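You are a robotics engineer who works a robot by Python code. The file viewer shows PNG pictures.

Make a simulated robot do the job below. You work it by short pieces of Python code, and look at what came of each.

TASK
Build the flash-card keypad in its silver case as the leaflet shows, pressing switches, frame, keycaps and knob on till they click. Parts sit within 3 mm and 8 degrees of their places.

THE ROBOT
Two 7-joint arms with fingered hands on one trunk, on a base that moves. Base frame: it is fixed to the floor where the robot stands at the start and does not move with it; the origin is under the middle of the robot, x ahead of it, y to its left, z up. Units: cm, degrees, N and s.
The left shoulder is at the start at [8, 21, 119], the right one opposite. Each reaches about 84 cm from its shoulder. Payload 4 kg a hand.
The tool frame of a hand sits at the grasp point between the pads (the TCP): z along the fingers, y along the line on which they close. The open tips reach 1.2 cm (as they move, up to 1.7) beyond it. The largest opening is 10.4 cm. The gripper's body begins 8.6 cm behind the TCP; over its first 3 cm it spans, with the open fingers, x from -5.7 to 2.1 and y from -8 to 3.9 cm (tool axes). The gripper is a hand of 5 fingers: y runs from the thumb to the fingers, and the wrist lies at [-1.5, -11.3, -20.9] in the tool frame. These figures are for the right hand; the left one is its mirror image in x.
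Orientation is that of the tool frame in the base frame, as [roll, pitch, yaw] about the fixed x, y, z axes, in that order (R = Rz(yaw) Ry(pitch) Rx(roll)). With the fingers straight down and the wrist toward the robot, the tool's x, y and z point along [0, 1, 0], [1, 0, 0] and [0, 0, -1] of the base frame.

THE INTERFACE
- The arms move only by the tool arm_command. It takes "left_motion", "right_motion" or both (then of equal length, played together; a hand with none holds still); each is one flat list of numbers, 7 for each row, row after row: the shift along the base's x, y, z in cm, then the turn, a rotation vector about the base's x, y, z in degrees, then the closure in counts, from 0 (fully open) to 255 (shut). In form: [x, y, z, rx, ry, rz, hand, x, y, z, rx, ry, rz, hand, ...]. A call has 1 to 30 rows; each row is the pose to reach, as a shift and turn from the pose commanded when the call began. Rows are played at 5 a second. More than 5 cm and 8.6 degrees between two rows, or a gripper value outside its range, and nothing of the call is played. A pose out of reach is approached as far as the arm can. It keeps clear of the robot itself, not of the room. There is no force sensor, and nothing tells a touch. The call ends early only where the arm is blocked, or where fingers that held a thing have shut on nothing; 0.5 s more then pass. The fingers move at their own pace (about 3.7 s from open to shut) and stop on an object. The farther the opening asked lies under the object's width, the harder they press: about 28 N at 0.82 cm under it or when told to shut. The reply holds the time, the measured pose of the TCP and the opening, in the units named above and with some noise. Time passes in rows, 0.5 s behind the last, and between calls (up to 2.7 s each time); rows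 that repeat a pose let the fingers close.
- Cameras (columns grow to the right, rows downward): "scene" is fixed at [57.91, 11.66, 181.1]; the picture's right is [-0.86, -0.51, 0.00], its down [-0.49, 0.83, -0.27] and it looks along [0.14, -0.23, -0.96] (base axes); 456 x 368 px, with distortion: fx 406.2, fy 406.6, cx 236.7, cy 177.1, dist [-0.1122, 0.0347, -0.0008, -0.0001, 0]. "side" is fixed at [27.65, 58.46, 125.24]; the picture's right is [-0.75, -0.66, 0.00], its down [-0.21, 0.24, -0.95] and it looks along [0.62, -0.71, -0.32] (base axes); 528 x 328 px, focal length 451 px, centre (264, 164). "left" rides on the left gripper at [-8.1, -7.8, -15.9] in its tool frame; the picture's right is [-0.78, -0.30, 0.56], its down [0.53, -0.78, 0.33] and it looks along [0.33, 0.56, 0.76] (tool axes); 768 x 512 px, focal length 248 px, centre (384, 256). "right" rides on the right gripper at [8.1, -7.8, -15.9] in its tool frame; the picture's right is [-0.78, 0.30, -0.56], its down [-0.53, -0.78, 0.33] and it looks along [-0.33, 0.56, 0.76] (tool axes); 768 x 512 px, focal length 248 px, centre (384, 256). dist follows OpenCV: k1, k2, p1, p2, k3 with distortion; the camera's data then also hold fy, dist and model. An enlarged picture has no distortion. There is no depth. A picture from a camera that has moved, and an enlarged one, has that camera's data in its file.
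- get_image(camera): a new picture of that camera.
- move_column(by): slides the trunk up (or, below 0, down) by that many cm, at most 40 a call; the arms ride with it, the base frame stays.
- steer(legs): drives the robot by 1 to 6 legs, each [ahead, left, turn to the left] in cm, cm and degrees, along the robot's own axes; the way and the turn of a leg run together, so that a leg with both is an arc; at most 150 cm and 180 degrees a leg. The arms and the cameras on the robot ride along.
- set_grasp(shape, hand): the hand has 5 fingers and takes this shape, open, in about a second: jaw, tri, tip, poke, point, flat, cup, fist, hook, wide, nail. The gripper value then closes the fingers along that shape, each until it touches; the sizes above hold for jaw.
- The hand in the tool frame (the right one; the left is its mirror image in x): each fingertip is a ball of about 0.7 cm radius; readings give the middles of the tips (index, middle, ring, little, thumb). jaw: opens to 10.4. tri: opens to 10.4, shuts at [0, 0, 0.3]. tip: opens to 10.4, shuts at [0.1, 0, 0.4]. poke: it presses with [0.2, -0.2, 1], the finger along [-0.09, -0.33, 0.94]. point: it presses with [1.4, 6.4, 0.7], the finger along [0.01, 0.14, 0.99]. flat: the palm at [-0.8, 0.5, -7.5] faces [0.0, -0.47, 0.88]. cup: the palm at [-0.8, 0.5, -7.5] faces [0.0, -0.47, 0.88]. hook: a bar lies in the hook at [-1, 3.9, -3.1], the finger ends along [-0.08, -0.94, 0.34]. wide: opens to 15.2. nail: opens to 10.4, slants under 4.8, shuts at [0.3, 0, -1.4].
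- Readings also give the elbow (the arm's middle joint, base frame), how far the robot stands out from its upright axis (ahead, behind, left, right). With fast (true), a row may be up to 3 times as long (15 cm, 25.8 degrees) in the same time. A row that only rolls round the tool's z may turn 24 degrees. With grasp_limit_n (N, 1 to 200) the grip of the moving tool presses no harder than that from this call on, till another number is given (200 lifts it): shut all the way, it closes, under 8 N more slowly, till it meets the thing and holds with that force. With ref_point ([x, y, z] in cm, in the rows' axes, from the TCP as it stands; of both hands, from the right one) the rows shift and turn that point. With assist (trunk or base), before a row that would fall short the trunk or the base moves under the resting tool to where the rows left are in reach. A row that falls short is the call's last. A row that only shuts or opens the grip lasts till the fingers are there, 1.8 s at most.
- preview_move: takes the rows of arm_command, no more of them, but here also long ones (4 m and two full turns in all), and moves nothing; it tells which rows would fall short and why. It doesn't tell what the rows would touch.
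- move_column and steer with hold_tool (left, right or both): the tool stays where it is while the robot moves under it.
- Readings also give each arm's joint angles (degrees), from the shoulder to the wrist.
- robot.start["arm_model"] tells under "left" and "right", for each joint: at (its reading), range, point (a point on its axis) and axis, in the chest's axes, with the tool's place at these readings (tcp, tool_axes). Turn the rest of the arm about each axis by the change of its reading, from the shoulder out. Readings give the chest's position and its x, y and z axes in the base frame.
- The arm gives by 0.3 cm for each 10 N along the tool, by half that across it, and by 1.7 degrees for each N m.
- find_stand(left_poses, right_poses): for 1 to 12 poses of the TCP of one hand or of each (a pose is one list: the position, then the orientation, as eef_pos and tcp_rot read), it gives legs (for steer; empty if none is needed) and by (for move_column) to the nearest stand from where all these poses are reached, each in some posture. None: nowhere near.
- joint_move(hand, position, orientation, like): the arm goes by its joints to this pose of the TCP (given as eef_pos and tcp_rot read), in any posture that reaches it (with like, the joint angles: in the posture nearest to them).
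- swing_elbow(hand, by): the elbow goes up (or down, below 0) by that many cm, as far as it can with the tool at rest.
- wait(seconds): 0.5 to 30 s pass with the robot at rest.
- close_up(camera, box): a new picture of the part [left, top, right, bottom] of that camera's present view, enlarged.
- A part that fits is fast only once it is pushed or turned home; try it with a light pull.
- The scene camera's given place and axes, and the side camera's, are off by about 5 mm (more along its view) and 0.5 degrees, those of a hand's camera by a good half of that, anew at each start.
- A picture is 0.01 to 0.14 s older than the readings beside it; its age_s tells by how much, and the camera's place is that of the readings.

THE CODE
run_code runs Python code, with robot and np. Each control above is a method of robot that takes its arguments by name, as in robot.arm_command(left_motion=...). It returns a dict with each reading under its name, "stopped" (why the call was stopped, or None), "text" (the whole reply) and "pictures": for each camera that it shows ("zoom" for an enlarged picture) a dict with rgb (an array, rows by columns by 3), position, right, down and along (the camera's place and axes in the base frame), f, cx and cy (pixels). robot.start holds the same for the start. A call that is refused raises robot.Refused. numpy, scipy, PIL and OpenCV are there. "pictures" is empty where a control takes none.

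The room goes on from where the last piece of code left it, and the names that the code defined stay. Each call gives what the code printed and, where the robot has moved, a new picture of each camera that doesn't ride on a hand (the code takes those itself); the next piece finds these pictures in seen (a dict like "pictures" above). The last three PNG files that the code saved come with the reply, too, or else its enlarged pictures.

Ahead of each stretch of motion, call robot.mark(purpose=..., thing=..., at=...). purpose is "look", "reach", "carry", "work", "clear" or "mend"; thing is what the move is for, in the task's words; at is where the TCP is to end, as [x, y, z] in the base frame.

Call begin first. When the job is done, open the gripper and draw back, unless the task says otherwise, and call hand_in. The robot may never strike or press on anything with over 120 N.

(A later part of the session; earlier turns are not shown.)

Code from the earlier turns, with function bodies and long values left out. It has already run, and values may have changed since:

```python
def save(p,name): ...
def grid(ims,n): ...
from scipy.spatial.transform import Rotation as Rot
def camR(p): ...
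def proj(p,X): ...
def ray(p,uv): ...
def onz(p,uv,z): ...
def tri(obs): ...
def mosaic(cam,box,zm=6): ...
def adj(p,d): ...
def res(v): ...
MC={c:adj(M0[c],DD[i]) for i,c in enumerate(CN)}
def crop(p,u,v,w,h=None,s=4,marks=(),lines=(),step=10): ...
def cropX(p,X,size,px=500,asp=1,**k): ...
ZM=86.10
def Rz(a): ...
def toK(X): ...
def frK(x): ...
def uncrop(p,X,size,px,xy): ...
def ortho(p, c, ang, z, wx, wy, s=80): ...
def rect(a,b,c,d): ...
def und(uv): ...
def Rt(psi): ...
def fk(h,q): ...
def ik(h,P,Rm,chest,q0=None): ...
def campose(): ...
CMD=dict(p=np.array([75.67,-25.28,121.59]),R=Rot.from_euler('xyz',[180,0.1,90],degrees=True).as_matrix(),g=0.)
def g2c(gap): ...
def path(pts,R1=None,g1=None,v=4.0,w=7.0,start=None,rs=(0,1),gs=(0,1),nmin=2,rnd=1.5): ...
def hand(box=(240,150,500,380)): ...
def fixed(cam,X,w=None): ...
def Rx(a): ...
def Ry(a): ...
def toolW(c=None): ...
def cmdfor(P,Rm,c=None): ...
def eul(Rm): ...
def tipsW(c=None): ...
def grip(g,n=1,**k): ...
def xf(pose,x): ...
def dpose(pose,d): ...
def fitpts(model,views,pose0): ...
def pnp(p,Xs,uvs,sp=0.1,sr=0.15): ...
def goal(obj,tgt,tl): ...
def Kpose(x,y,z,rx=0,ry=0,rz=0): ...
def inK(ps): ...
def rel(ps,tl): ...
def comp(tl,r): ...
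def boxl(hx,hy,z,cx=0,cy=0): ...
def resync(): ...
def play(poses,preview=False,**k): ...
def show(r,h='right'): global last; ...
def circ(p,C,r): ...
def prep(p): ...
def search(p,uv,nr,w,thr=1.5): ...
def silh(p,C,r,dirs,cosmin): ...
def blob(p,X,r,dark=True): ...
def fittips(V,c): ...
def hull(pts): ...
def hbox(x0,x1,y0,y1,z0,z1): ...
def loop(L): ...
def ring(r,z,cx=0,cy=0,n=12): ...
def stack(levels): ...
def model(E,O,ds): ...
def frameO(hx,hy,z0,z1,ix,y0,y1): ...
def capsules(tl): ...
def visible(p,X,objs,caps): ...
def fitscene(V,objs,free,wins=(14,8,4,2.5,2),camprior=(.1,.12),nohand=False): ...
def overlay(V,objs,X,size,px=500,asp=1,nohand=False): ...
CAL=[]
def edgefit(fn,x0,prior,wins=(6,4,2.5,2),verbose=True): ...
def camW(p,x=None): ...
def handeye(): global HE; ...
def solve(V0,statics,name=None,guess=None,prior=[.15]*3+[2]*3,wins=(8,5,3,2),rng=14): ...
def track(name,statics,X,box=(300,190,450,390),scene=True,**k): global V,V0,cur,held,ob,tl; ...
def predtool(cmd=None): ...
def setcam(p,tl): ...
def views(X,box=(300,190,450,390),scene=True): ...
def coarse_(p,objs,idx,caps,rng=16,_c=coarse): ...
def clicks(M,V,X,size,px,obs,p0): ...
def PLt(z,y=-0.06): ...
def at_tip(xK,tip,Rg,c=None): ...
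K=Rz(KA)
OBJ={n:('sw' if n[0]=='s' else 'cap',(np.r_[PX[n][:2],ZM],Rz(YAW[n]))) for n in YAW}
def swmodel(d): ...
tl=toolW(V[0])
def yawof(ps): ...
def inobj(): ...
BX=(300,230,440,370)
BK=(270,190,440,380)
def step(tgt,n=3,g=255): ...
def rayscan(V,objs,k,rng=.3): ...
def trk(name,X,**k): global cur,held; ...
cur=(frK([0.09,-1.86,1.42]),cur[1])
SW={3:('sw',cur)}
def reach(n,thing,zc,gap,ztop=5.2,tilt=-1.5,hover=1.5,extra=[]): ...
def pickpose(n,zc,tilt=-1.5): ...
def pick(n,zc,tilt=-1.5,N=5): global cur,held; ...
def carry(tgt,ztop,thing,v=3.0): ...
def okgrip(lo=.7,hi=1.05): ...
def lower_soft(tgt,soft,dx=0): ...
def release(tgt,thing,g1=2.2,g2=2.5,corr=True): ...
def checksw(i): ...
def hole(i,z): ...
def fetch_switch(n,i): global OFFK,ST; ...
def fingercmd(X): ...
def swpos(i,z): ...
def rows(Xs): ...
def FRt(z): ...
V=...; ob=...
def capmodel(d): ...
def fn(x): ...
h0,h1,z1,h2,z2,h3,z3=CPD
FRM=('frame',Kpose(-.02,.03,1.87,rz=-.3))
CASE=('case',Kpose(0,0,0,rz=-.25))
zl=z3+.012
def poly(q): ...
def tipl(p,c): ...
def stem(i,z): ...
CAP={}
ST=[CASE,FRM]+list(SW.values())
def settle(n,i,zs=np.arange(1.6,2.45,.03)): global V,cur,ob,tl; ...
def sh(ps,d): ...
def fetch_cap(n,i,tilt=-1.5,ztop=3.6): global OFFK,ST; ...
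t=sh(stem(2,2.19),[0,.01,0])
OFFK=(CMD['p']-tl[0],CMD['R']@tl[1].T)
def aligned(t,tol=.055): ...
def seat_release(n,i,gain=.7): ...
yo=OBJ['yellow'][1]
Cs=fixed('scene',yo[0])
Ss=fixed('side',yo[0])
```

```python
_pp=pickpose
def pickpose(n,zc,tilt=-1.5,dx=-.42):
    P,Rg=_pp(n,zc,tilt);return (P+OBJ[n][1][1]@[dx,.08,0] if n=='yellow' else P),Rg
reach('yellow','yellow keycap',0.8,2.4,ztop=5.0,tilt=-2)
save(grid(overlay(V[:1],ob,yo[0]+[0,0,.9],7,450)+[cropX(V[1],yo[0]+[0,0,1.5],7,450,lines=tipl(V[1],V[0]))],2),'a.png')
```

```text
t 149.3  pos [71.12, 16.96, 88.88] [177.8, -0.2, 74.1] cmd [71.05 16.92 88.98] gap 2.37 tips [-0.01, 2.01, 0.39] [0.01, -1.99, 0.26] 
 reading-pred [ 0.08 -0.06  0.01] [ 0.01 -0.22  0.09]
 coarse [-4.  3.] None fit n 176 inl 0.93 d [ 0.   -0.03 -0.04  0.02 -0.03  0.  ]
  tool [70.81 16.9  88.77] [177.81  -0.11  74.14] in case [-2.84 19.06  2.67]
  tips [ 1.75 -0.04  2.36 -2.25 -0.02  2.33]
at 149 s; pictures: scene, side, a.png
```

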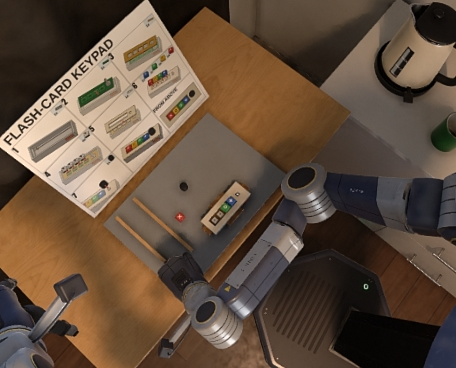

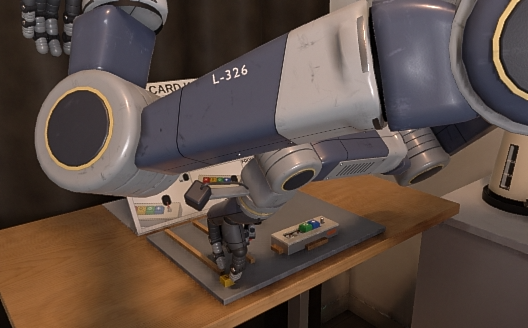

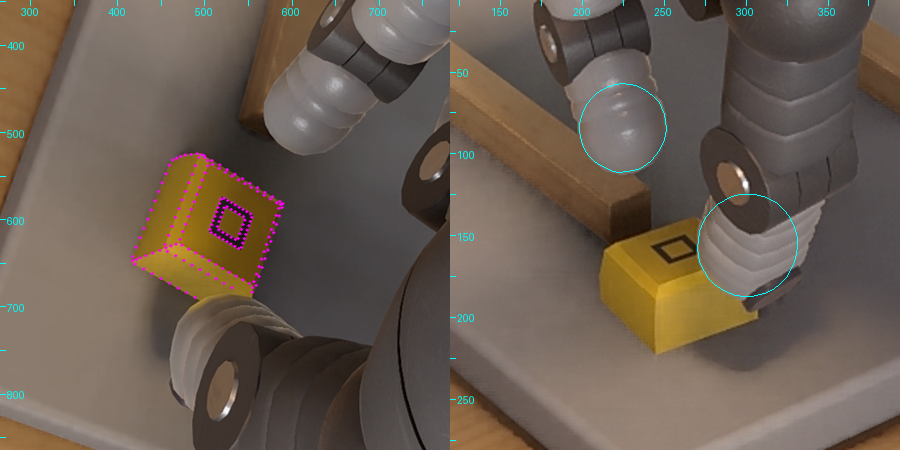

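```python
pickpose=_pp;p0=CMD['p'].copy()
play([(p0+yo[1]@np.array(d),CMD['R'],CMD['g']) for d in[(-.15,.03,-.6),(-.22,.04,-1.13),(-.45,.04,-1.2),(-.66,.04,-1.3),(-.64,.04,-1.55)]])
track('yellow',[],yo[0]+[0,0,1],box=BX,guess=(yo[0]+yo[1]@[-.47,0,0],yo[1]),rng=25,prior=[.15,.15,.05]+[5]*3,scene=False);CAL.pop()
print('  moved',(cur[0]-yo[0])@yo[1],eul(yo[1].T@cur[1]));inobj()
save(grid(overlay(V[:2],ob,cur[0]+[0,0,.9],6,450),2),'a.png')
```

```text
t 150.6  pos [70.49, 17.04, 87.53] [177.7, -0.4, 74.1] cmd [70.45 17.14 87.43] gap 2.4 tips [-0.01, 2.01, 0.39] [0.01, -1.99, 0.26] 
 reading-pred [-0.05  0.01  0.21] [ 0.1  -0.09 -0.04]
 coarse [0. 0.] [-6.  4.] fit n 331 inl 0.96 d [-0.   -0.09  0.02 -0.04 -0.01  0.01 -0.01 -0.08  0.05  0.12  0.15  0.57]
  yellow in case [-3.09 19.07 -0.02] [ 0.07  0.18 -5.18] tool [-3.46 19.07  1.17]
  moved [-0.52 -0.05 -0.02] [0.07 0.18 0.57]
  tips in part [ 1.65 -0.06  0.88 -2.35 -0.01  0.84]
at 151 s; pictures: scene, side, a.png
```

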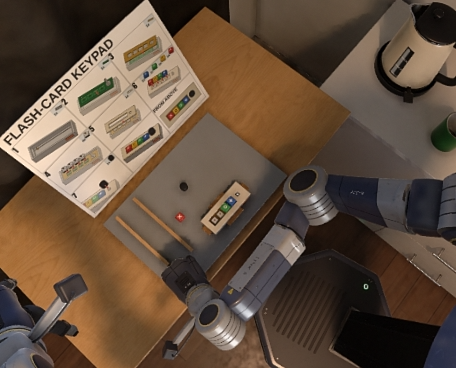

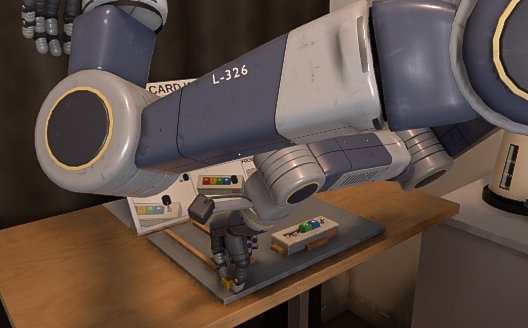

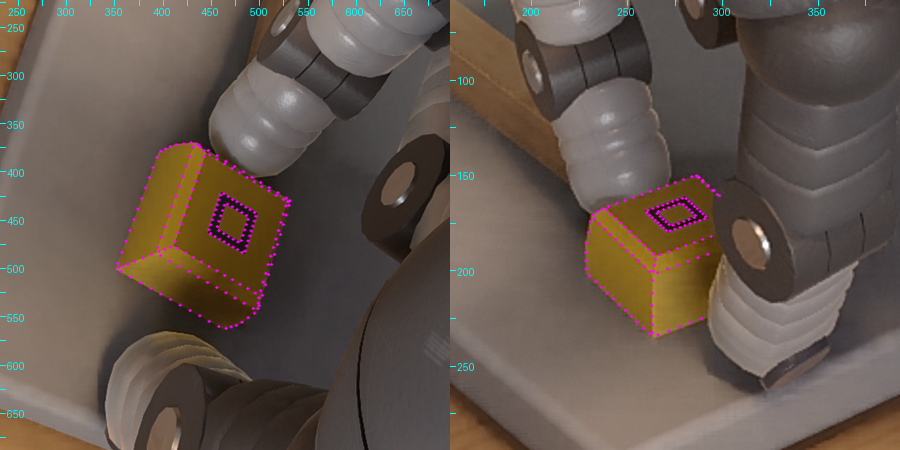

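```python
def deliver(n,i,im,ztop=3.6):
    global ST,OFFK
    if okgrip(.6,.95):
        carry(sh(stem(i,2.9),[0,.22,0]),ztop,n+' keycap',v=3.0);ST=[CASE,FRM]+[SW[j] for j in range(i+1)]+list(CAP.values())
        trk(n,stem(i,2.8)[0],rng=20);im+=overlay(V[:1],ob,cur[0]+[0,0,.4],6,380)
        if okgrip(.6,.98) and np.linalg.norm(cur[0]-stem(i,2.9)[0])<.6 and np.abs(inK(cur)[1]).max()<4:
            t=sh(stem(i,2.17),[0,.04,0]);Rm=Rot.from_rotvec(Rot.from_matrix(t[1]@cur[1].T).as_rotvec()*.6).as_matrix()@cur[1]
            step((t[0],Rm),4)
            trk(n,stem(i,2.8)[0]);print('target',inK(stem(i,2.23)),toK(tipsW(V[0])[[0,4]]).ravel());OFFK=(CMD['p']-tl[0],CMD['R']@tl[1].T)
            if aligned(stem(i,0),.06): release(stem(i,0),n+' keycap',2.3,2.7,corr=False);settle(n,i)
            im+=overlay(V[:2],ob,cur[0]+[0,0,.4],6,380)
    save(grid(im,4),'a.png')
yo2=cur
play([(CMD['p']+yo[1]@[.05,0,-.04],CMD['R'],255)]*2,grasp_limit_n=2.5)
track('yellow',[],yo[0]+[0,0,1],box=BX,guess=(yo2[0]+yo[1]@[-.4,0,0],yo2[1]),rng=25,prior=[.15,.15,.05]+[5]*3,scene=False);CAL.pop();inobj()
deliver('yellow',1,overlay(V[:1],ob,cur[0]+[0,0,.7],5,380))
```

```text
t 151.8  pos [70.5, 17.04, 87.57] [177.8, -0.4, 74.2] cmd [70.5  17.12 87.39] gap 0.94 tips [0.1, 1.06, 0.5] [-0.03, -1.7, 0.28] 
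 reading-pred [-0.14  0.05  0.07] [0.24 0.1  0.04]
 coarse [0. 0.] [-19.  15.] fit n 216 inl 0.77 d [-0.04 -0.03 -0.06 -0.01  0.03 -0.01 -0.06 -0.    0.   -0.28 -0.27  1.27]
  yellow in case [-3.76 19.21 -0.23] [-0.12 -0.16 -3.91] tool [-3.48 19.12  1.02]
  tips in part [ 1.37  0.    0.78 -1.4  -0.04  0.91]
t 155.1  pos [71.35, -0.21, 90.24] [177.9, -0.5, 78.0] cmd [71.21 -0.3  90.43] gap 0.93 tips [0.16, 1.08, 0.43] [-0.03, -1.7, 0.28] 
 reading-pred [ 0.06  0.09 -0.06] [-0.02 -0.09 -0.18]
 coarse [ 1. -5.] [-1. -2.] fit n 654 inl 0.84 d [ 0.01  0.04 -0.02 -0.09 -0.03 -0.1   0.02 -0.01 -0.03  0.05 -0.76 -0.44]
  yellow in case [0.08 2.27 2.78] [ 0.3  -0.94 -0.62] tool [0.33 2.18 4.05]
  ray 0.01 -> [0.09 2.26 2.77] [ 0.3  -0.94 -0.62]
  tips in part [ 1.36  0.06  0.87 -1.43 -0.06  0.95]
t 156.2  pos [71.12, -0.48, 89.75] [178.3, -0.3, 78.4] cmd [71.1  -0.51 89.83] gap 0.93 tips [0.16, 1.08, 0.43] [-0.03, -1.7, 0.28] 
 reading-pred [-0.04 -0.12 -0.04] [-0.08 -0.19  0.28]
 coarse [-6. -1.] [0. 0.] fit n 683 inl 0.86 d [ 0.    0.06  0.03 -0.15  0.06  0.01 -0.01  0.02  0.05 -0.23 -0.1   0.1 ]
  yellow in case [-0.    1.97  2.25] [-0.11 -0.6  -0.07] tool [0.25 1.9  3.52]
  ray 0.0 -> [-0.    1.97  2.25] [-0.11 -0.6  -0.07]
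  tips in part [ 1.36  0.06  0.86 -1.43 -0.06  0.96]
target (array([-0.  ,  2.  ,  2.23]), array([ 0.  ,  0.  , -0.05])) [ 1.35  2.02  3.13 -1.44  1.91  3.19]
  release corr [ 0.01  0.03 -0.  ] 0.0
t 157.8  pos [71.32, -0.45, 90.07] [178.3, -0.2, 78.3] cmd [71.1  -0.51 90.08] gap 2.96 tips [-0.01, 1.99, 0.4] [-0.01, -2.22, 0.34] 
 reading-pred [ 0.08 -0.09 -0.03] [ 0.14 -0.07  0.08]
 coarse [1. 6.] None fit n 484 inl 0.82 d [ 0.04 -0.   -0.03 -0.04  0.07 -0.02]
  tool [70.91 -0.52 89.87] [178.36   0.04  78.25] in case [0.34 1.93 3.77]
 reading-pred [ 0.08 -0.09 -0.03] [ 0.14 -0.07  0.08]
 coarse [1. 6.] [ 0. -1.] fit n 765 inl 0.87 d [ 0.03 -0.01 -0.03 -0.02  0.04 -0.02 -0.01  0.01  0.02  0.01  0.24 -1.28]
  yellow in case [-0.01  2.01  2.04] [-0.04  0.24 -1.33] tool [0.34 1.93 3.77]
  ray 0.0 -> [-0.01  2.01  2.04] [-0.04  0.24 -1.33]
  tips in part [ 2.34 -0.09  1.39 -1.87 -0.07  1.31]
at 158 s; pictures: scene, side, a.png
```

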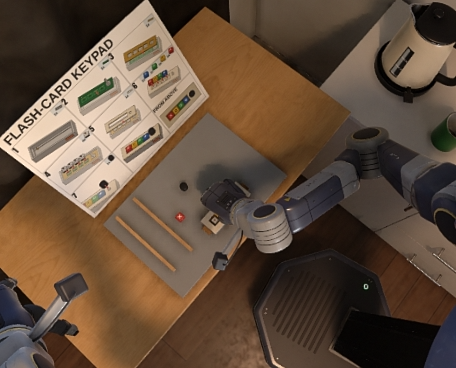

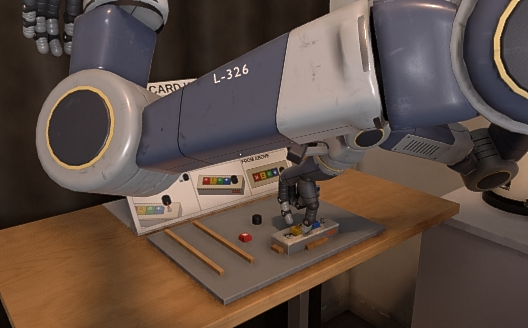

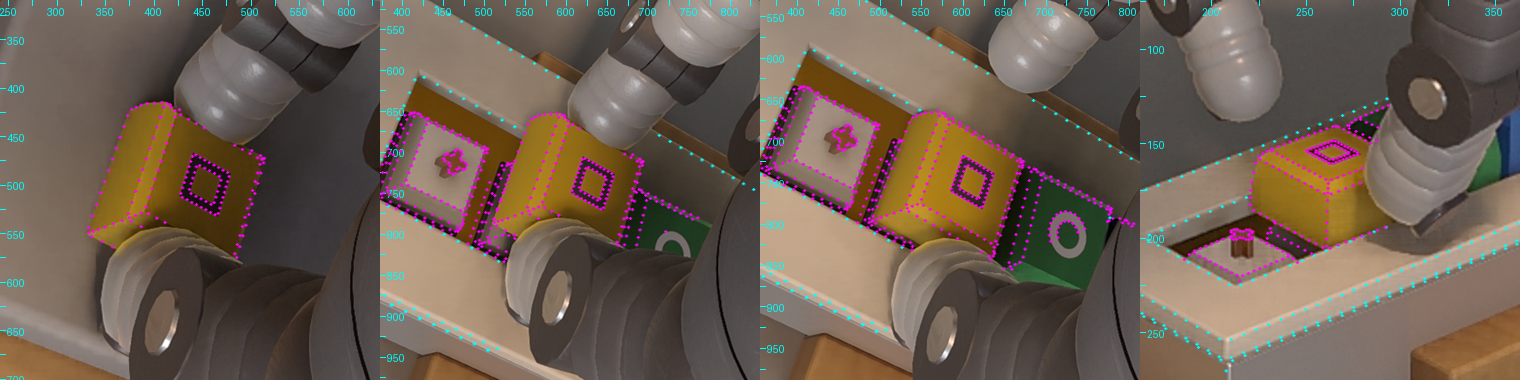

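```python
CAP[1]=('yellow',cur)
reach('red','red keycap',0.8,2.6,ztop=5.0,tilt=-2)
t=(tipsW(V[0])[[0,4]]-OBJ['red'][1][0])@OBJ['red'][1][1]
if np.abs(t.mean(0)-[0,0,2.3]).max()<.35:
    pick('red',0.78,-2,N=2.5)
    deliver('red',0,overlay(V[:1],ob,cur[0]+[0,0,.7],5,380))
```

```text
t 159.5  pos [78.68, 4.84, 88.87] [178.1, -0.4, 80.1] cmd [78.8   4.8  88.97] gap 2.59 tips [0.13, 1.91, 0.43] [0.09, -2.08, 0.37] 
 reading-pred [-0.3  -0.01 -0.04] [ 0.14  0.1  -0.04]
 coarse [ 2. -6.] None fit n 171 inl 0.99 d [-0.03  0.02  0.05 -0.   -0.02  0.04]
  tool [78.41  4.8  88.76] [178.05  -0.09  80.17] in case [6.78 8.49 2.66]
  tips [ 1.75  0.06  2.29 -2.24  0.02  2.22]
t 161.7  pos [79.09, 4.84, 87.51] [178.1, -0.4, 80.1] cmd [78.99  4.79 87.46] gap 1.34 tips [-0.08, 1.49, 0.47] [0.0, -1.31, 0.28] 
 reading-pred [ 0.07 -0.    0.  ] [ 0.16  0.13 -0.03]
 coarse [0. 0.] [  4. -12.] fit n 266 inl 0.94 d [ 0.01  0.07  0.11  0.   -0.02  0.01  0.07 -0.01 -0.03  0.07  0.26 -0.36]
  red in case [7.15 8.61 0.05] [0.03 0.27 0.01] tool [6.98 8.59 1.26]
  moved [0.2  0.05 0.06] [ 0.03  0.27 -0.36]
  tips in part [ 1.34 -0.1   0.79 -1.47 -0.04  0.87]
t 163.7  pos [71.01, 1.68, 90.38] [178.0, -0.5, 81.2] cmd [71.07  1.74 90.4 ] gap 1.33 tips [0.04, 1.66, 0.44] [0.0, -1.31, 0.28] 
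 reading-pred [ 0.26 -0.06  0.04] [ 0.21 -0.01  0.29]
 coarse [1. 1.] [0. 0.] fit n 463 inl 0.88 d [-0.05 -0.02  0.03  0.08 -0.11  0.05 -0.02 -0.    0.    0.02  0.59  0.01]
  red in case [-0.04  4.16  2.9 ] [0.19 0.66 0.81] tool [-0.2   4.13  4.12]
  ray 0.0 -> [-0.04  4.16  2.9 ] [0.19 0.66 0.81]
  tips in part [ 1.5   0.03  0.87 -1.47 -0.03  0.88]
t 164.7  pos [71.15, 1.58, 89.66] [177.5, -0.4, 80.7] cmd [71.07  1.53 89.67] gap 1.33 tips [0.04, 1.66, 0.44] [0.0, -1.31, 0.28] 
 reading-pred [ 0.   -0.01  0.04] [ 0.01  0.3  -0.19]
 coarse [-5.  1.] [0. 0.] fit n 473 inl 0.89 d [ 0.01 -0.02  0.    0.09 -0.01 -0.06 -0.01  0.02  0.    0.73 -0.07 -0.02]
  red in case [0.02 3.92 2.22] [0.79 0.43 0.59] tool [-0.14  3.87  3.43]
  ray 0.0 -> [0.02 3.92 2.22] [0.79 0.43 0.59]
  tips in part [ 1.51  0.02  0.85 -1.46 -0.04  0.86]
target (array([0.  , 3.91, 2.23]), array([0. , 0. , 0.6])) [ 1.54  3.94  3.06 -1.44  3.86  3.09]
  release corr [-0.02 -0.   -0.  ] 0.0
t 166.2  pos [71.01, 1.56, 89.89] [177.7, -0.3, 80.9] cmd [71.07  1.53 89.92] gap 2.9 tips [0.08, 1.97, 0.4] [0.01, -2.42, 0.32] 
 reading-pred [ 0.02  0.02 -0.19] [-0.14  0.2  -0.01]
 coarse [ 8. -1.] None fit n 311 inl 0.78 d [ 0.03 -0.03 -0.    0.06  0.04 -0.05]
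  tool [70.76  1.54 89.68] [177.61  -0.33  80.69] in case [-0.17  3.93  3.58]
 reading-pred [ 0.02  0.02 -0.19] [-0.14  0.2  -0.01]
 coarse [ 8. -1.] [ 0. -1.] fit n 631 inl 0.87 d [ 0.02 -0.02 -0.03 -0.01  0.03 -0.   -0.02  0.01  0.02  0.24  0.14  2.54]
  red in case [-0.01  3.92  2.04] [0.22 0.18 3.14] tool [-0.17  3.93  3.56]
  ray -0.01 -> [-0.01  3.93  2.05] [0.22 0.18 3.14]
  tips in part [ 1.83  0.02  1.2  -2.56  0.12  1.08]
at 166 s; pictures: scene, side, a.png
```

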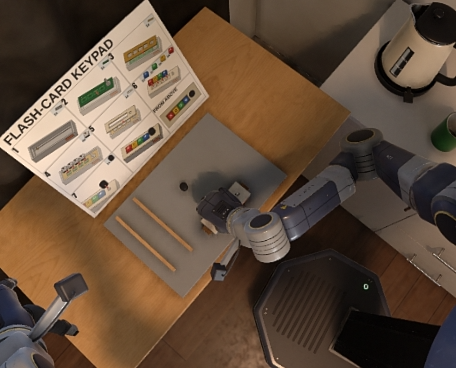

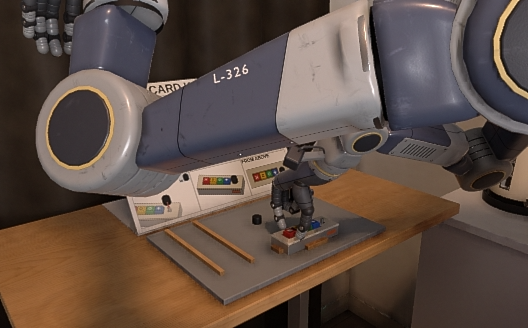

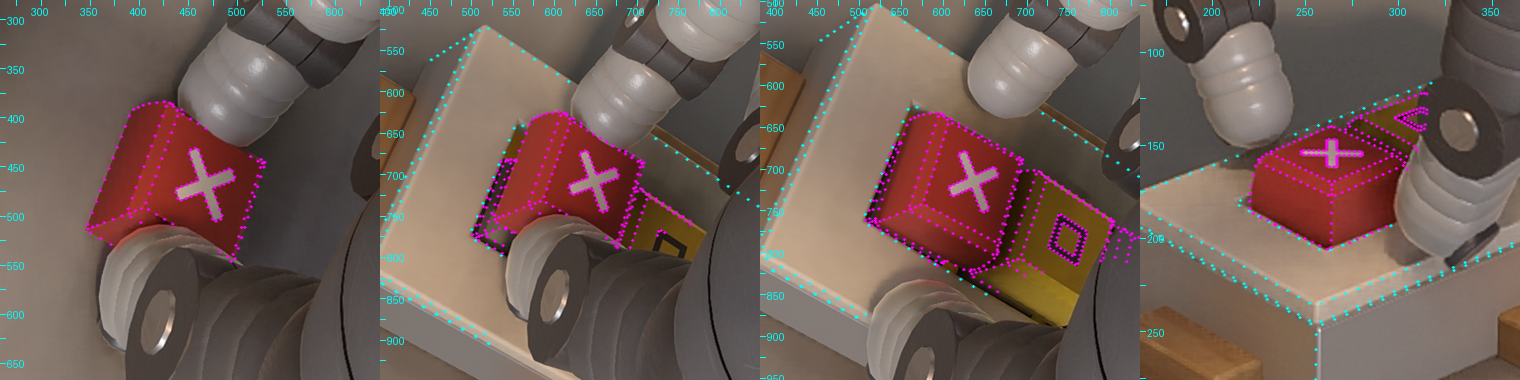

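```python
CAP[0]=('red',cur)
play(path([CMD['p']+[0,0,2.0]],v=1.5))
def cappos(i,z): return np.r_[CAP[i][1][0][:2],ZM+z]
robot.mark(purpose='work',thing='keycaps',at=[float(x) for x in cappos(0,3.95)])
show(robot.set_grasp(shape='poke',hand='right'));CMD['g']=0.
S_before=fixed('side',frK([0,1,2.5]))
ix=np.array([0.2,-0.02,0.33]);Rp=tl[1];PO=fingercmd(np.zeros(3))
play(rows([cappos(0,z) for z in(4.7,4.2)]))
ST=[CASE,FRM]+list(CAP.values());track(None,ST,frK([0,1,2.5]),box=BK,scene=False);print('tip',toK(tipsW(V[0])[0]),toK(cappos(0,4.2)))
if np.linalg.norm((tipsW(V[0])[0]-cappos(0,4.2))[:2])<.35:
    ix=np.array(last['right_fingertips'][0])+[0,-.05,0];Rp=tl[1];PO=fingercmd(np.zeros(3))
    play(rows([cappos(0,z) for z in(3.8,3.4,3.05)]));print('give',np.array(last['right_eef_pos'])-CMD['p'])
Sx=fixed('side',frK([0,1,2.5]))
save(grid([cropX(p,frK([0,2.4,2.7]),7,620,.7) for p in (S_before,Sx)],2),'a.png')
```

```text
t 167.1  pos [70.97, 1.52, 91.81] [177.7, -0.4, 80.8] cmd [71.07  1.53 91.92] gap 2.81 tips [0.1, 1.98, 0.38] [-0.04, -2.14, 0.34] 
t 168.7  pos [70.99, 1.52, 91.84] [177.7, -0.4, 80.8] cmd [71.07  1.53 91.92] gap 0.01 tips [0.23, 0.73, 0.55] [0.94, 0.12, -3.88] 
t 169.6  pos [71.27, 1.4, 90.69] [177.7, -0.4, 80.7] cmd [71.19  1.3  90.89] gap 0.01 tips [0.15, -0.07, 0.22] [0.6, -0.34, -4.05] 
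 reading-pred [-0.04  0.05  0.2 ] [-0.01  0.14  0.04]
 coarse [-3.  2.] None fit n 409 inl 0.78 d [ 0.02 -0.08 -0.06  0.13 -0.02  0.01]
  tool [70.95  1.24 90.6 ] [177.65  -0.38  80.78] in case [0.06 3.67 4.5 ]
tip [0.   3.83 4.28] [-0.01  3.93  4.2 ]
t 170.5  pos [71.35, 1.52, 90.06] [177.2, -0.6, 80.8] cmd [71.25  1.4  89.66] gap 0.01 tips [0.37, -0.19, 0.29] [0.6, -0.42, -4.11] 
give [0.1  0.12 0.4 ]
at 171 s; pictures: scene, side, a.png
```

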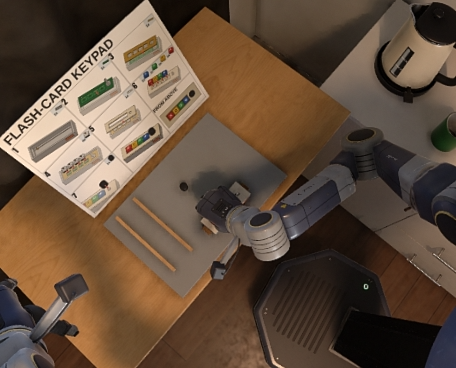

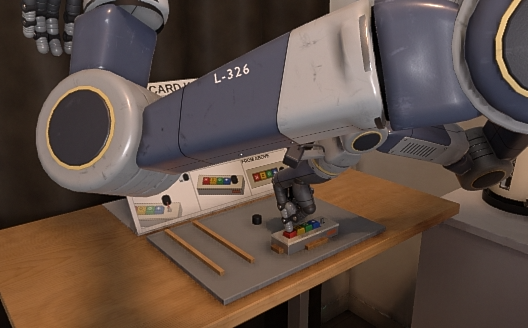

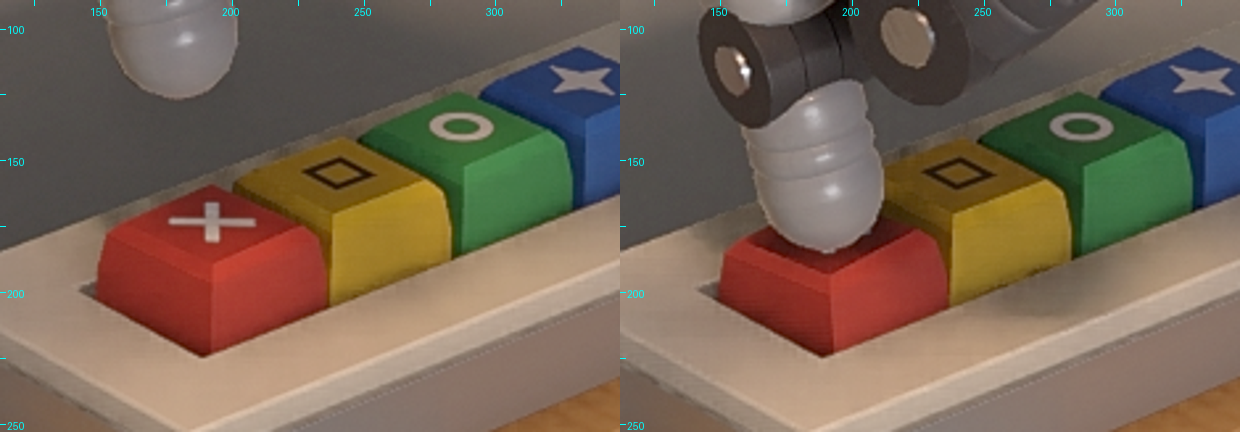

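```python
PO=PO+K@[.05,-.08,0]
Xs=[cappos(0,3.7),cappos(0,4.2)*.8+cappos(1,4.2)*.2,cappos(0,4.25)*.1+cappos(1,4.25)*.9]
for i in(1,2,3):
    Xs+=[cappos(i,z) for z in(3.8,3.38,3.03,3.0,3.7)]
    Xs+=[cappos(i,4.2)*.8+cappos(i+1,4.2)*.2,cappos(i,4.25)*.1+cappos(i+1,4.25)*.9] if i<3 else [cappos(i,4.6),cappos(i,5.4)+K@[.4,0,0]]
robot.mark(purpose='work',thing='keycaps',at=[float(x) for x in cappos(3,3.95)])
play(rows(Xs))
Cs_=[(CAP[i][0],(cappos(i,1.92),Rz(yawof(CAP[i][1])))) for i in range(4)]
track(None,[CASE,FRM],frK([0,1,2.5]),box=(220,150,440,380),scene=False)
V2,ob2=fitscene(V,[CASE,FRM]+Cs_,{i:[.05,.05,.15,1,1,2] for i in range(2,6)},wins=(8,5,3,2))
for o in ob2[2:]: print(o[0],*inK(o[1]))
save(grid([cropX(p,frK([0,1,2.6]),9,800,.6) for p in(S_before,V[1])],2),'a.png')
```

```text
t 175.8  pos [70.79, -4.31, 91.88] [177.7, -0.4, 80.7] cmd [70.65 -4.42 92.01] gap 0.01 tips [0.37, -0.19, 0.29] [0.6, -0.42, -4.11] 
 reading-pred [-0.12 -0.02 -0.02] [-0.22  0.03 -0.  ]
 coarse [0. 5.] None fit n 379 inl 0.78 d [ 0.   -0.01 -0.18 -0.   -0.11  0.09]
  tool [70.48 -4.46 91.57] [177.53  -0.28  80.87] in case [ 0.62 -2.02  5.47]
 fit n 1567 inl 0.87 d [-0.07 -0.08  0.11  0.1  -0.07  0.05 -0.01 -0.05 -0.02  0.2   0.28  0.08 -0.03 -0.04  0.11  0.03  0.4  -3.54 -0.04 -0.03  0.1   0.33  0.27 -3.23 -0.01 -0.
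  0.09  0.32  0.19  0.46]
red [-0.02  3.88  1.9 ] [0.16 0.31 3.22]
yellow [-0.02  1.96  2.03] [-0.07  0.39 -4.87]
green [-0.05  0.06  2.02] [ 0.28  0.32 -0.87]
blue [-0.03 -1.83  2.01] [0.29 0.24 2.67]
at 176 s; pictures: scene, side, a.png
```

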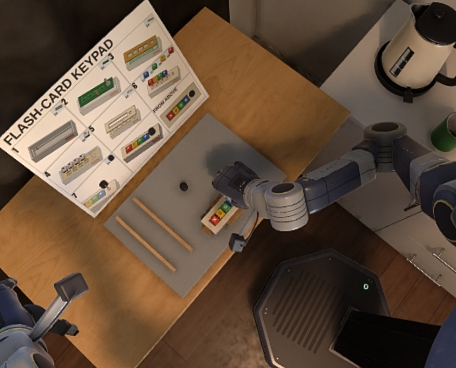

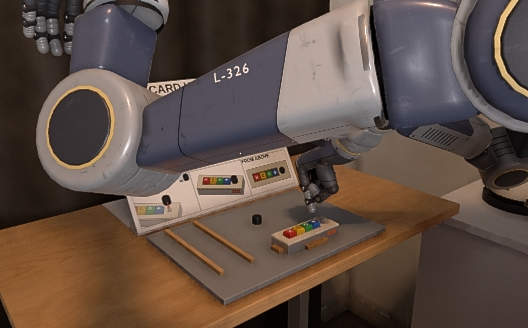

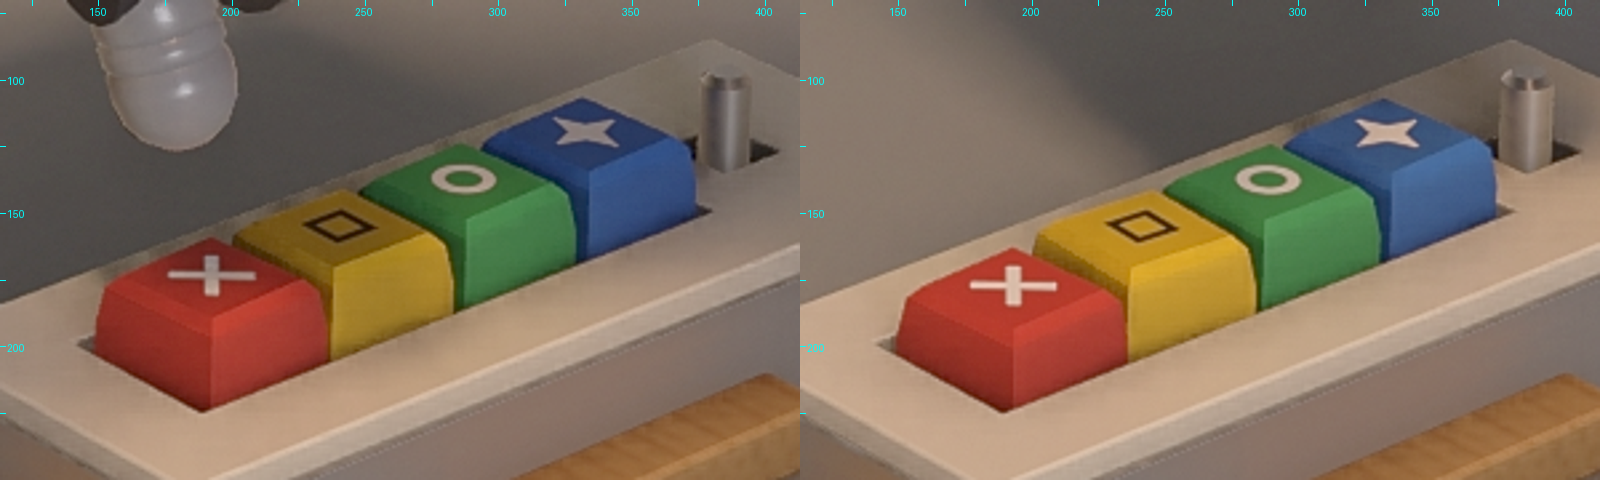

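```python
for i in range(4): CAP[i]=ob2[2+i]
CAL[-1]=(CAL[-1][0],{k:V2[0][k] for k in('position','right','down','along')});tl=toolW(V2[0])
ix=np.array([0.33,-0.15,0.29]);Rp=tl[1];PO_old=PO;PO=fingercmd(np.zeros(3))+K@[-.1,0,0];print(PO-PO_old)
robot.mark(purpose='work',thing='blue keycap',at=[float(x) for x in cappos(3,3.95)])
play(rows([cappos(3,z) for z in(4.6,4.0,3.5,3.05,2.85)]));print('give',np.array(last['right_eef_pos'])-CMD['p'])
Sx=fixed('side',frK([0,1,2.5]))
save(grid([cropX(p,frK([0,-1,2.8]),6,560,.7) for p in (V[1],Sx)],2),'a.png')
```

```text
[-0.17 -0.05  0.12]
t 177.1  pos [70.19, -4.41, 90.06] [177.1, -0.8, 80.7] cmd [70.07 -4.41 89.58] gap 0.01 tips [0.37, -0.19, 0.29] [0.6, -0.42, -4.11] 
give [ 0.12 -0.    0.48]
at 177 s; pictures: scene, side, a.png
```

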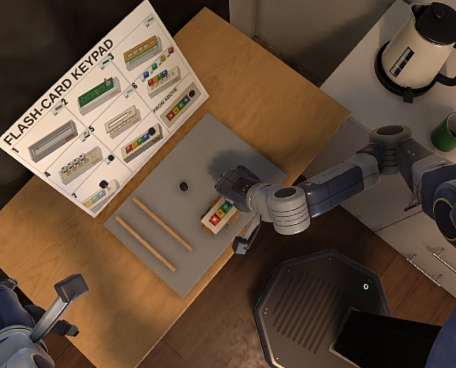

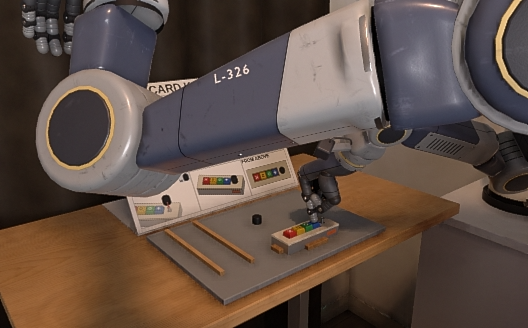

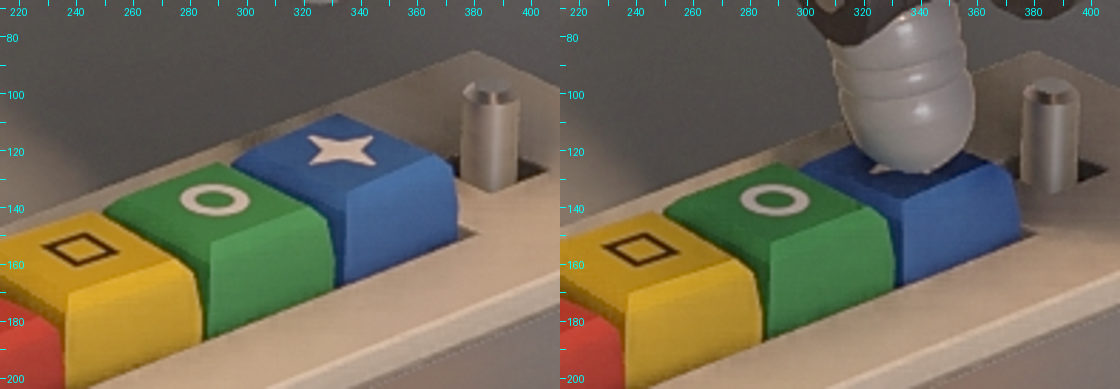

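```python
ims=[]
for i in(2,1):
    robot.mark(purpose='work',thing=CAP[i][0]+' keycap',at=[float(x) for x in cappos(i,3.95)])
    o=K@[.1,-.04,0]*(i==1);o2_=K@[.1,0,0]*(i==1)
    play(rows([cappos(i+1,3.5),cappos(i+1,4.2),cappos(i+1,4.55)*.5+cappos(i,4.55)*.5,cappos(i,4.35)+o,cappos(i,3.85)+o,cappos(i,3.4)+o2_,cappos(i,3.05)+o2_,cappos(i,2.85)+o2_]));print('give',np.array(last['right_eef_pos'])-CMD['p'])
    ims.append(cropX(fixed('side',frK([0,1,2.5])),frK([0,1,2.7]),8,700,.6))
save(grid(ims,2),'a.png')
```

```text
t 179.1  pos [70.68, -2.45, 90.12] [177.1, -0.8, 80.6] cmd [70.39 -2.54 89.58] gap 0.01 tips [0.37, -0.19, 0.29] [0.6, -0.42, -4.11] 
give [0.29 0.09 0.54]
t 181.1  pos [71.0, -0.63, 90.11] [177.0, -0.8, 80.8] cmd [70.85 -0.7  89.58] gap 0.01 tips [0.23, 0.02, 0.34] [0.6, -0.42, -4.11] 
give [0.15 0.07 0.53]
at 181 s; pictures: scene, side, a.png
```

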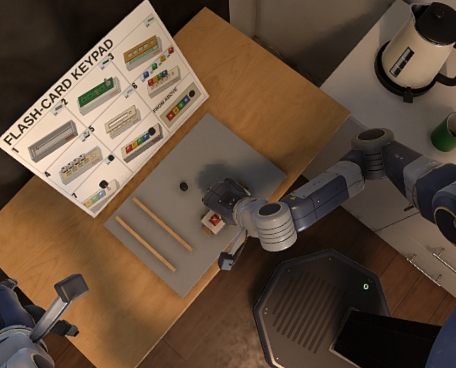

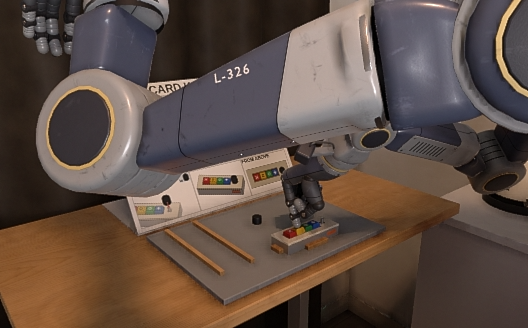

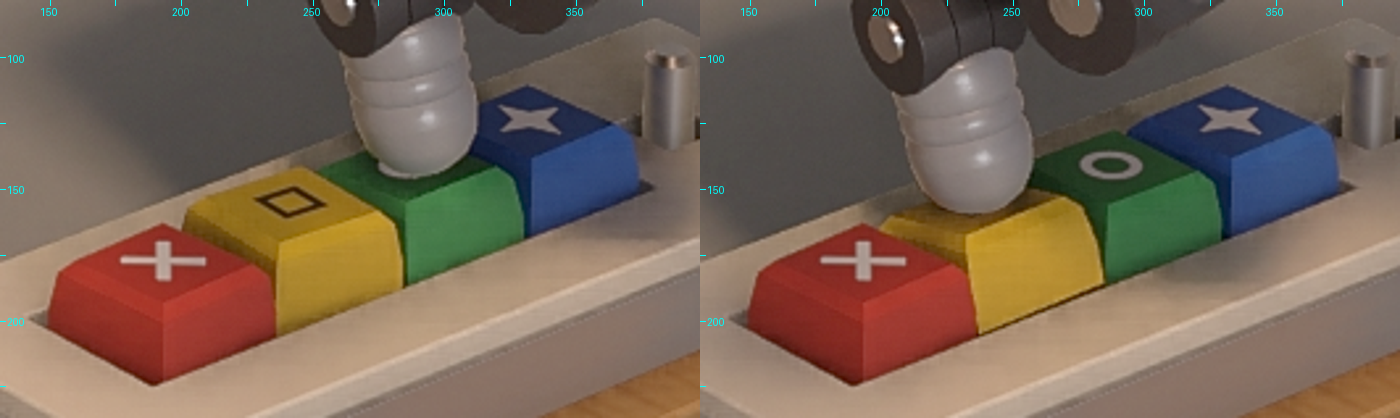

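```python
robot.mark(purpose='mend',thing='yellow keycap',at=[float(x) for x in cappos(1,4.7)])
play(rows([cappos(1,z)+o2_ for z in(3.4,3.9,4.4)]))
ST=[CASE,FRM,CAP[0]]+[(CAP[i][0],(cappos(i,1.9),CAP[i][1][1])) for i in(2,3)]
track(None,ST,frK([0,2,2.7]),box=BK,scene=True);print('tip',toK(tipsW(V[0])[0]))
save(grid([cropX(p,frK([0,2,3]),6,560,lines=tipl(p,V[0])[:1]) for p in V],3),'a.png')
```

```text
t 182.1  pos [70.72, -0.5, 91.08] [177.6, -0.4, 80.6] cmd [70.85 -0.7  91.13] gap 0.01 tips [0.22, 0.08, 0.29] [0.6, -0.42, -4.11] 
 reading-pred [-0.22  0.03  0.22] [-0.11  0.2  -0.25]
 coarse [ 5. -6.] None fit n 493 inl 0.77 d [-0.02  0.03  0.09 -0.02  0.02  0.03]
  tool [70.5  -0.72 90.85] [177.58  -0.31  80.84] in case [-0.02  1.67  4.75]
tip [0.06 1.89 4.47]
at 182 s; pictures: scene, side, a.png
```

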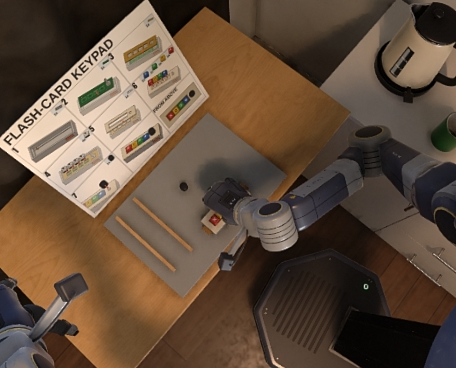

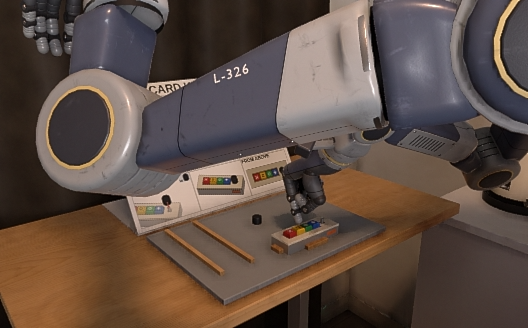

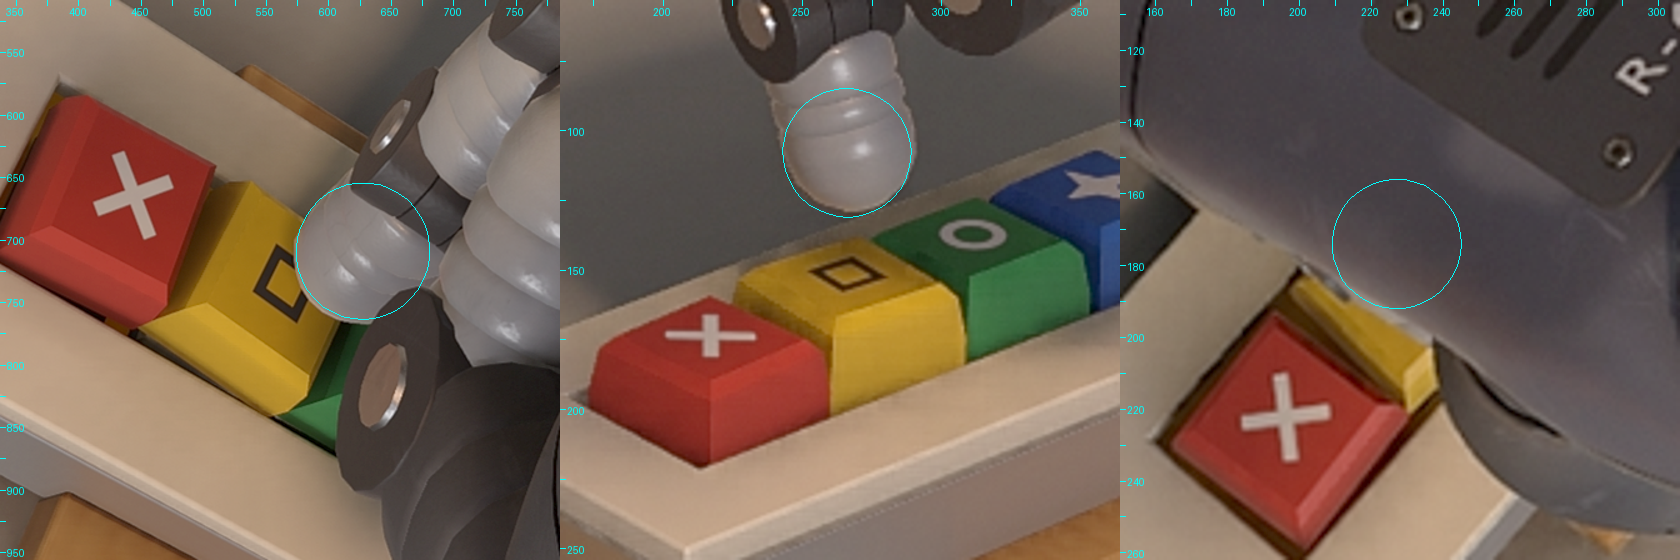

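```python
Xc=frK([0,2,3]);YM=dict(c=(0,0,zl),a=(.3,.3,zl),b=(-.3,.3,zl),d=(-.3,-.3,zl),e=(.3,-.3,zl),t3=(-h3,h3,z3),t2=(-h3,-h3,z3),s3=(-h2,h2,z2),s2=(-h2,-h2,z2),b2=(-h0,-h0,0))
g=clicks(YM,V[:2],Xc,6,560,[dict(a=(279,245),b=(253,293),d=(298,323),t3=(212,304),b2=(273,415)),dict(a=(808,270),b=(839,292),d=(888,275),e=(857,256),s3=(831,324),s2=(959,293))],CAP[1][1])
V2,ob2=fitscene(V,ST+[('yellow',g)],{3:[.05,.05,.1,1,1,3],4:[.05,.05,.1,1,1,3],5:[.1]*3+[4]*3},wins=(6,4,3,2))
for o in ob2[2:]: print(o[0],*inK(o[1]))
save(grid(overlay(V2[:2],ob2,Xc,5,480),2),'a.png')
```

```text
rms 1.54
 fit n 1023 inl 0.88 d [ 0.    0.   -0.    0.    0.   -0.03  0.01  0.01  0.01 -0.28  0.43 -1.13 -0.02  0.02  0.02 -0.23  0.21 -0.88 -0.04  0.05 -0.01  1.17  1.67 -1.04]
red [-0.02  3.88  1.9 ] [0.16 0.31 3.22]
green [-0.04  0.08  1.91] [-0.08  0.69 -2.01]
blue [-0.06 -1.81  1.92] [0.03 0.41 1.78]
yellow [-0.05  1.96  2.03] [ 0.02  0.52 -5.36]
at 182 s; pictures: a.png
```

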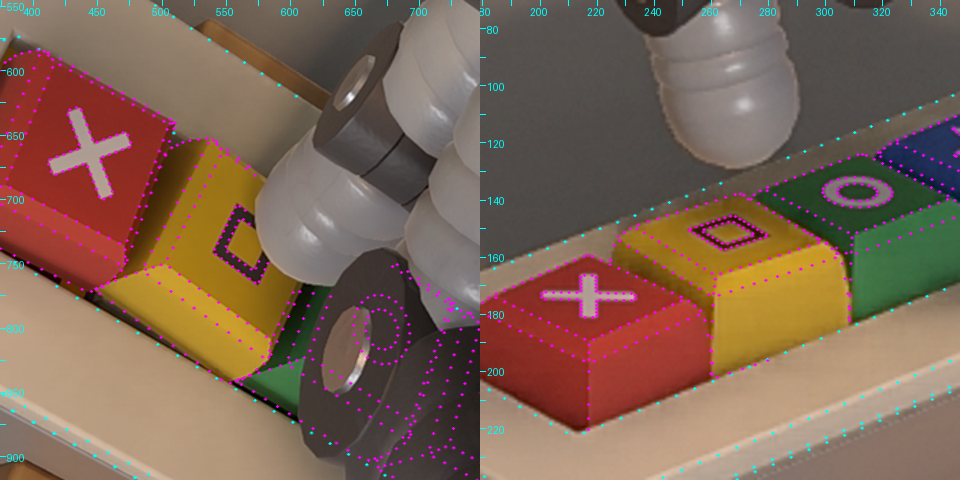

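```python
CAP[2],CAP[3],CAP[1]=ob2[3],ob2[4],ob2[5]
ix=np.array(last['right_fingertips'][0]);Rp=tl[1];PO=fingercmd(np.zeros(3));R0=CMD['R'].copy();o=K@[-.28,0,0]
def tw(z,a):
    P=PO+cappos(1,z)+o;piv=PO+Rp@ix+cappos(1,z);return (piv+Rz(a)@(P-piv),Rz(a)@R0,0.)
robot.mark(purpose='work',thing='yellow keycap',at=[float(x) for x in cappos(1,3.95)])
play([tw(4.15,0),tw(3.85,0),tw(3.65,0),tw(3.62,2.5),tw(3.6,5)])
Sa=fixed('side',frK([0,2,2.7]));nc=len(CAL)
ST=[CASE,FRM,CAP[0],CAP[2],CAP[3]]
track('yellow',ST,frK([0,2,2.7]),box=BK,scene=False,guess=(CAP[1][1][0],Rz(2.5)@CAP[1][1][1]),rng=6,prior=[.06]*3+[4]*3);del CAL[nc:]
save(grid(overlay(V[:2],ob,Xc,5,480),2),'a.png')
```

```text
t 183.6  pos [70.58, -0.54, 90.31] [177.6, -0.4, 85.7] cmd [70.49 -0.59 90.26] gap 0.01 tips [0.35, -0.28, 0.22] [0.6, -0.42, -4.11] 
 reading-pred [0.1  0.06 0.05] [-0.07 -0.04 -0.15]
 coarse [-6. 10.] [-3.  1.] fit n 575 inl 0.81 d [ 0.04 -0.04 -0.04  0.03  0.07 -0.    0.01  0.03  0.02  0.44  0.23  2.02]
  yellow in case [-0.07  2.01  2.03] [ 0.41  0.84 -0.83] tool [-0.24  1.71  3.93]
at 184 s; pictures: scene, side, a.png
```

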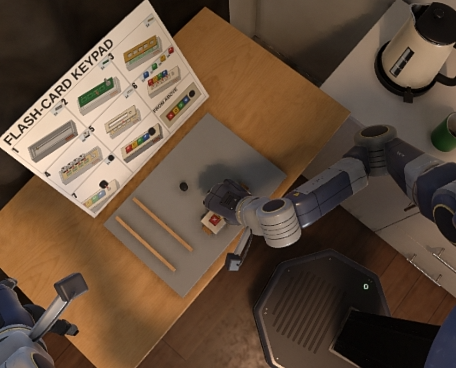

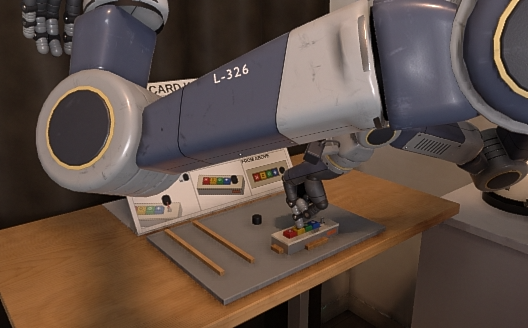

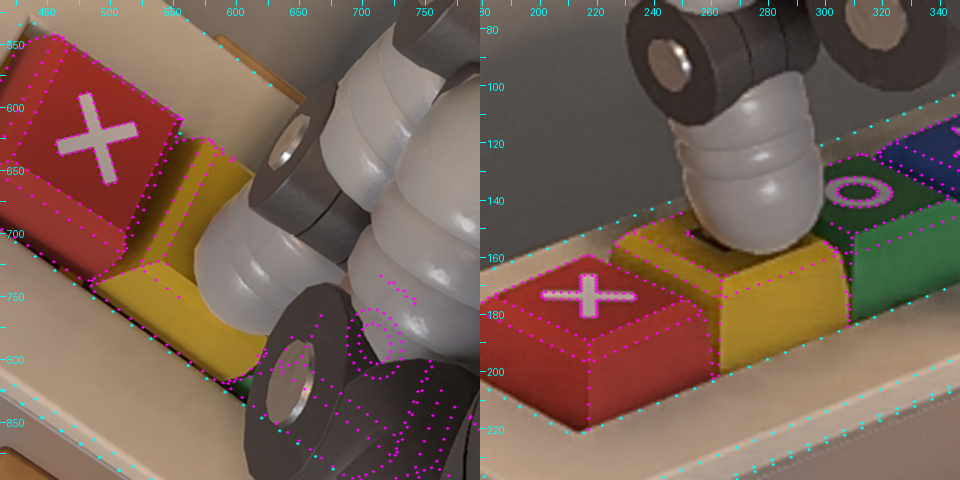

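```python
CAP[1]=('yellow',(CAP[1][1][0],cur[1]))
play([tw(3.3,5),tw(3.0,5),tw(2.85,5)]);print('give',np.array(last['right_eef_pos'])-CMD['p'])
Sx=fixed('side',frK([0,1,2.5]))
save(grid([cropX(Sx,frK([0,1,2.7]),8,700,.6)],1),'a.png')
```

```text
t 184.7  pos [70.62, -0.55, 90.02] [177.0, -0.6, 85.7] cmd [70.49 -0.59 89.51] gap 0.01 tips [0.35, -0.28, 0.22] [0.6, -0.42, -4.11] 
give [0.13 0.04 0.51]
at 185 s; pictures: scene, side, a.png
```

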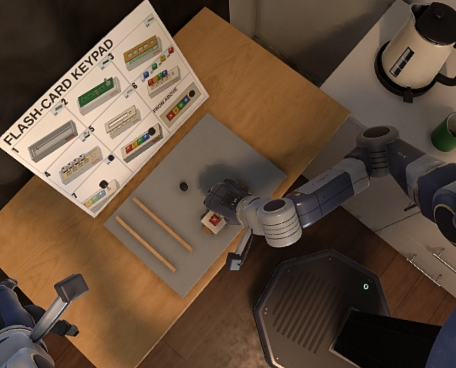

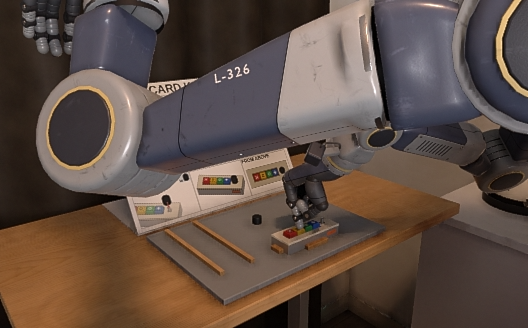

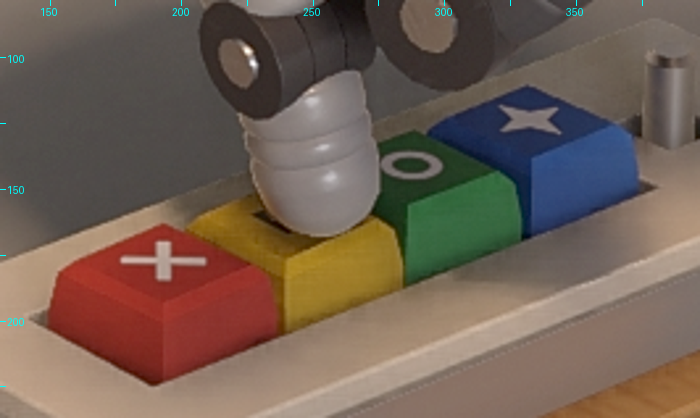

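```python
robot.mark(purpose='clear',thing='keycaps',at=[float(x) for x in cappos(1,5.3)])
play([tw(3.4,5),tw(4.1,5),tw(5.0,5)])
track(None,ST,frK([0,1,2.5]),box=(220,150,440,380),scene=False)
V2,ob2=fitscene(V,ST+[('yellow',(cappos(1,1.95),CAP[1][1][1]))],{5:[.1]*3+[4]*3},wins=(9,6,4,3,2));print(*inK(ob2[5][1]))
save(grid([cropX(p,frK([0,1,2.6]),9,700,.65) for p in V],2),'a.png')
```

```text
t 185.9  pos [70.51, -0.55, 91.56] [177.5, -0.3, 85.8] cmd [70.49 -0.59 91.66] gap 0.01 tips [0.2, 0.13, 0.33] [0.6, -0.42, -4.11] 
 reading-pred [0.12 0.04 0.1 ] [-0.06 -0.06 -0.1 ]
 coarse [-8.  4.] None fit n 524 inl 0.77 d [ 0.04 -0.07 -0.09  0.09  0.    0.06]
  tool [70.26 -0.71 91.37] [177.56  -0.37  85.86] in case [-0.26  1.63  5.27]
 fit n 824 inl 0.82 d [ 0.   -0.02  0.01  0.06  0.01  0.03  0.04  0.02 -0.04 -0.51 -0.37  0.59]
[-0.02  1.99  1.91] [-0.03  0.38 -0.24]
at 186 s; pictures: scene, side, a.png
```

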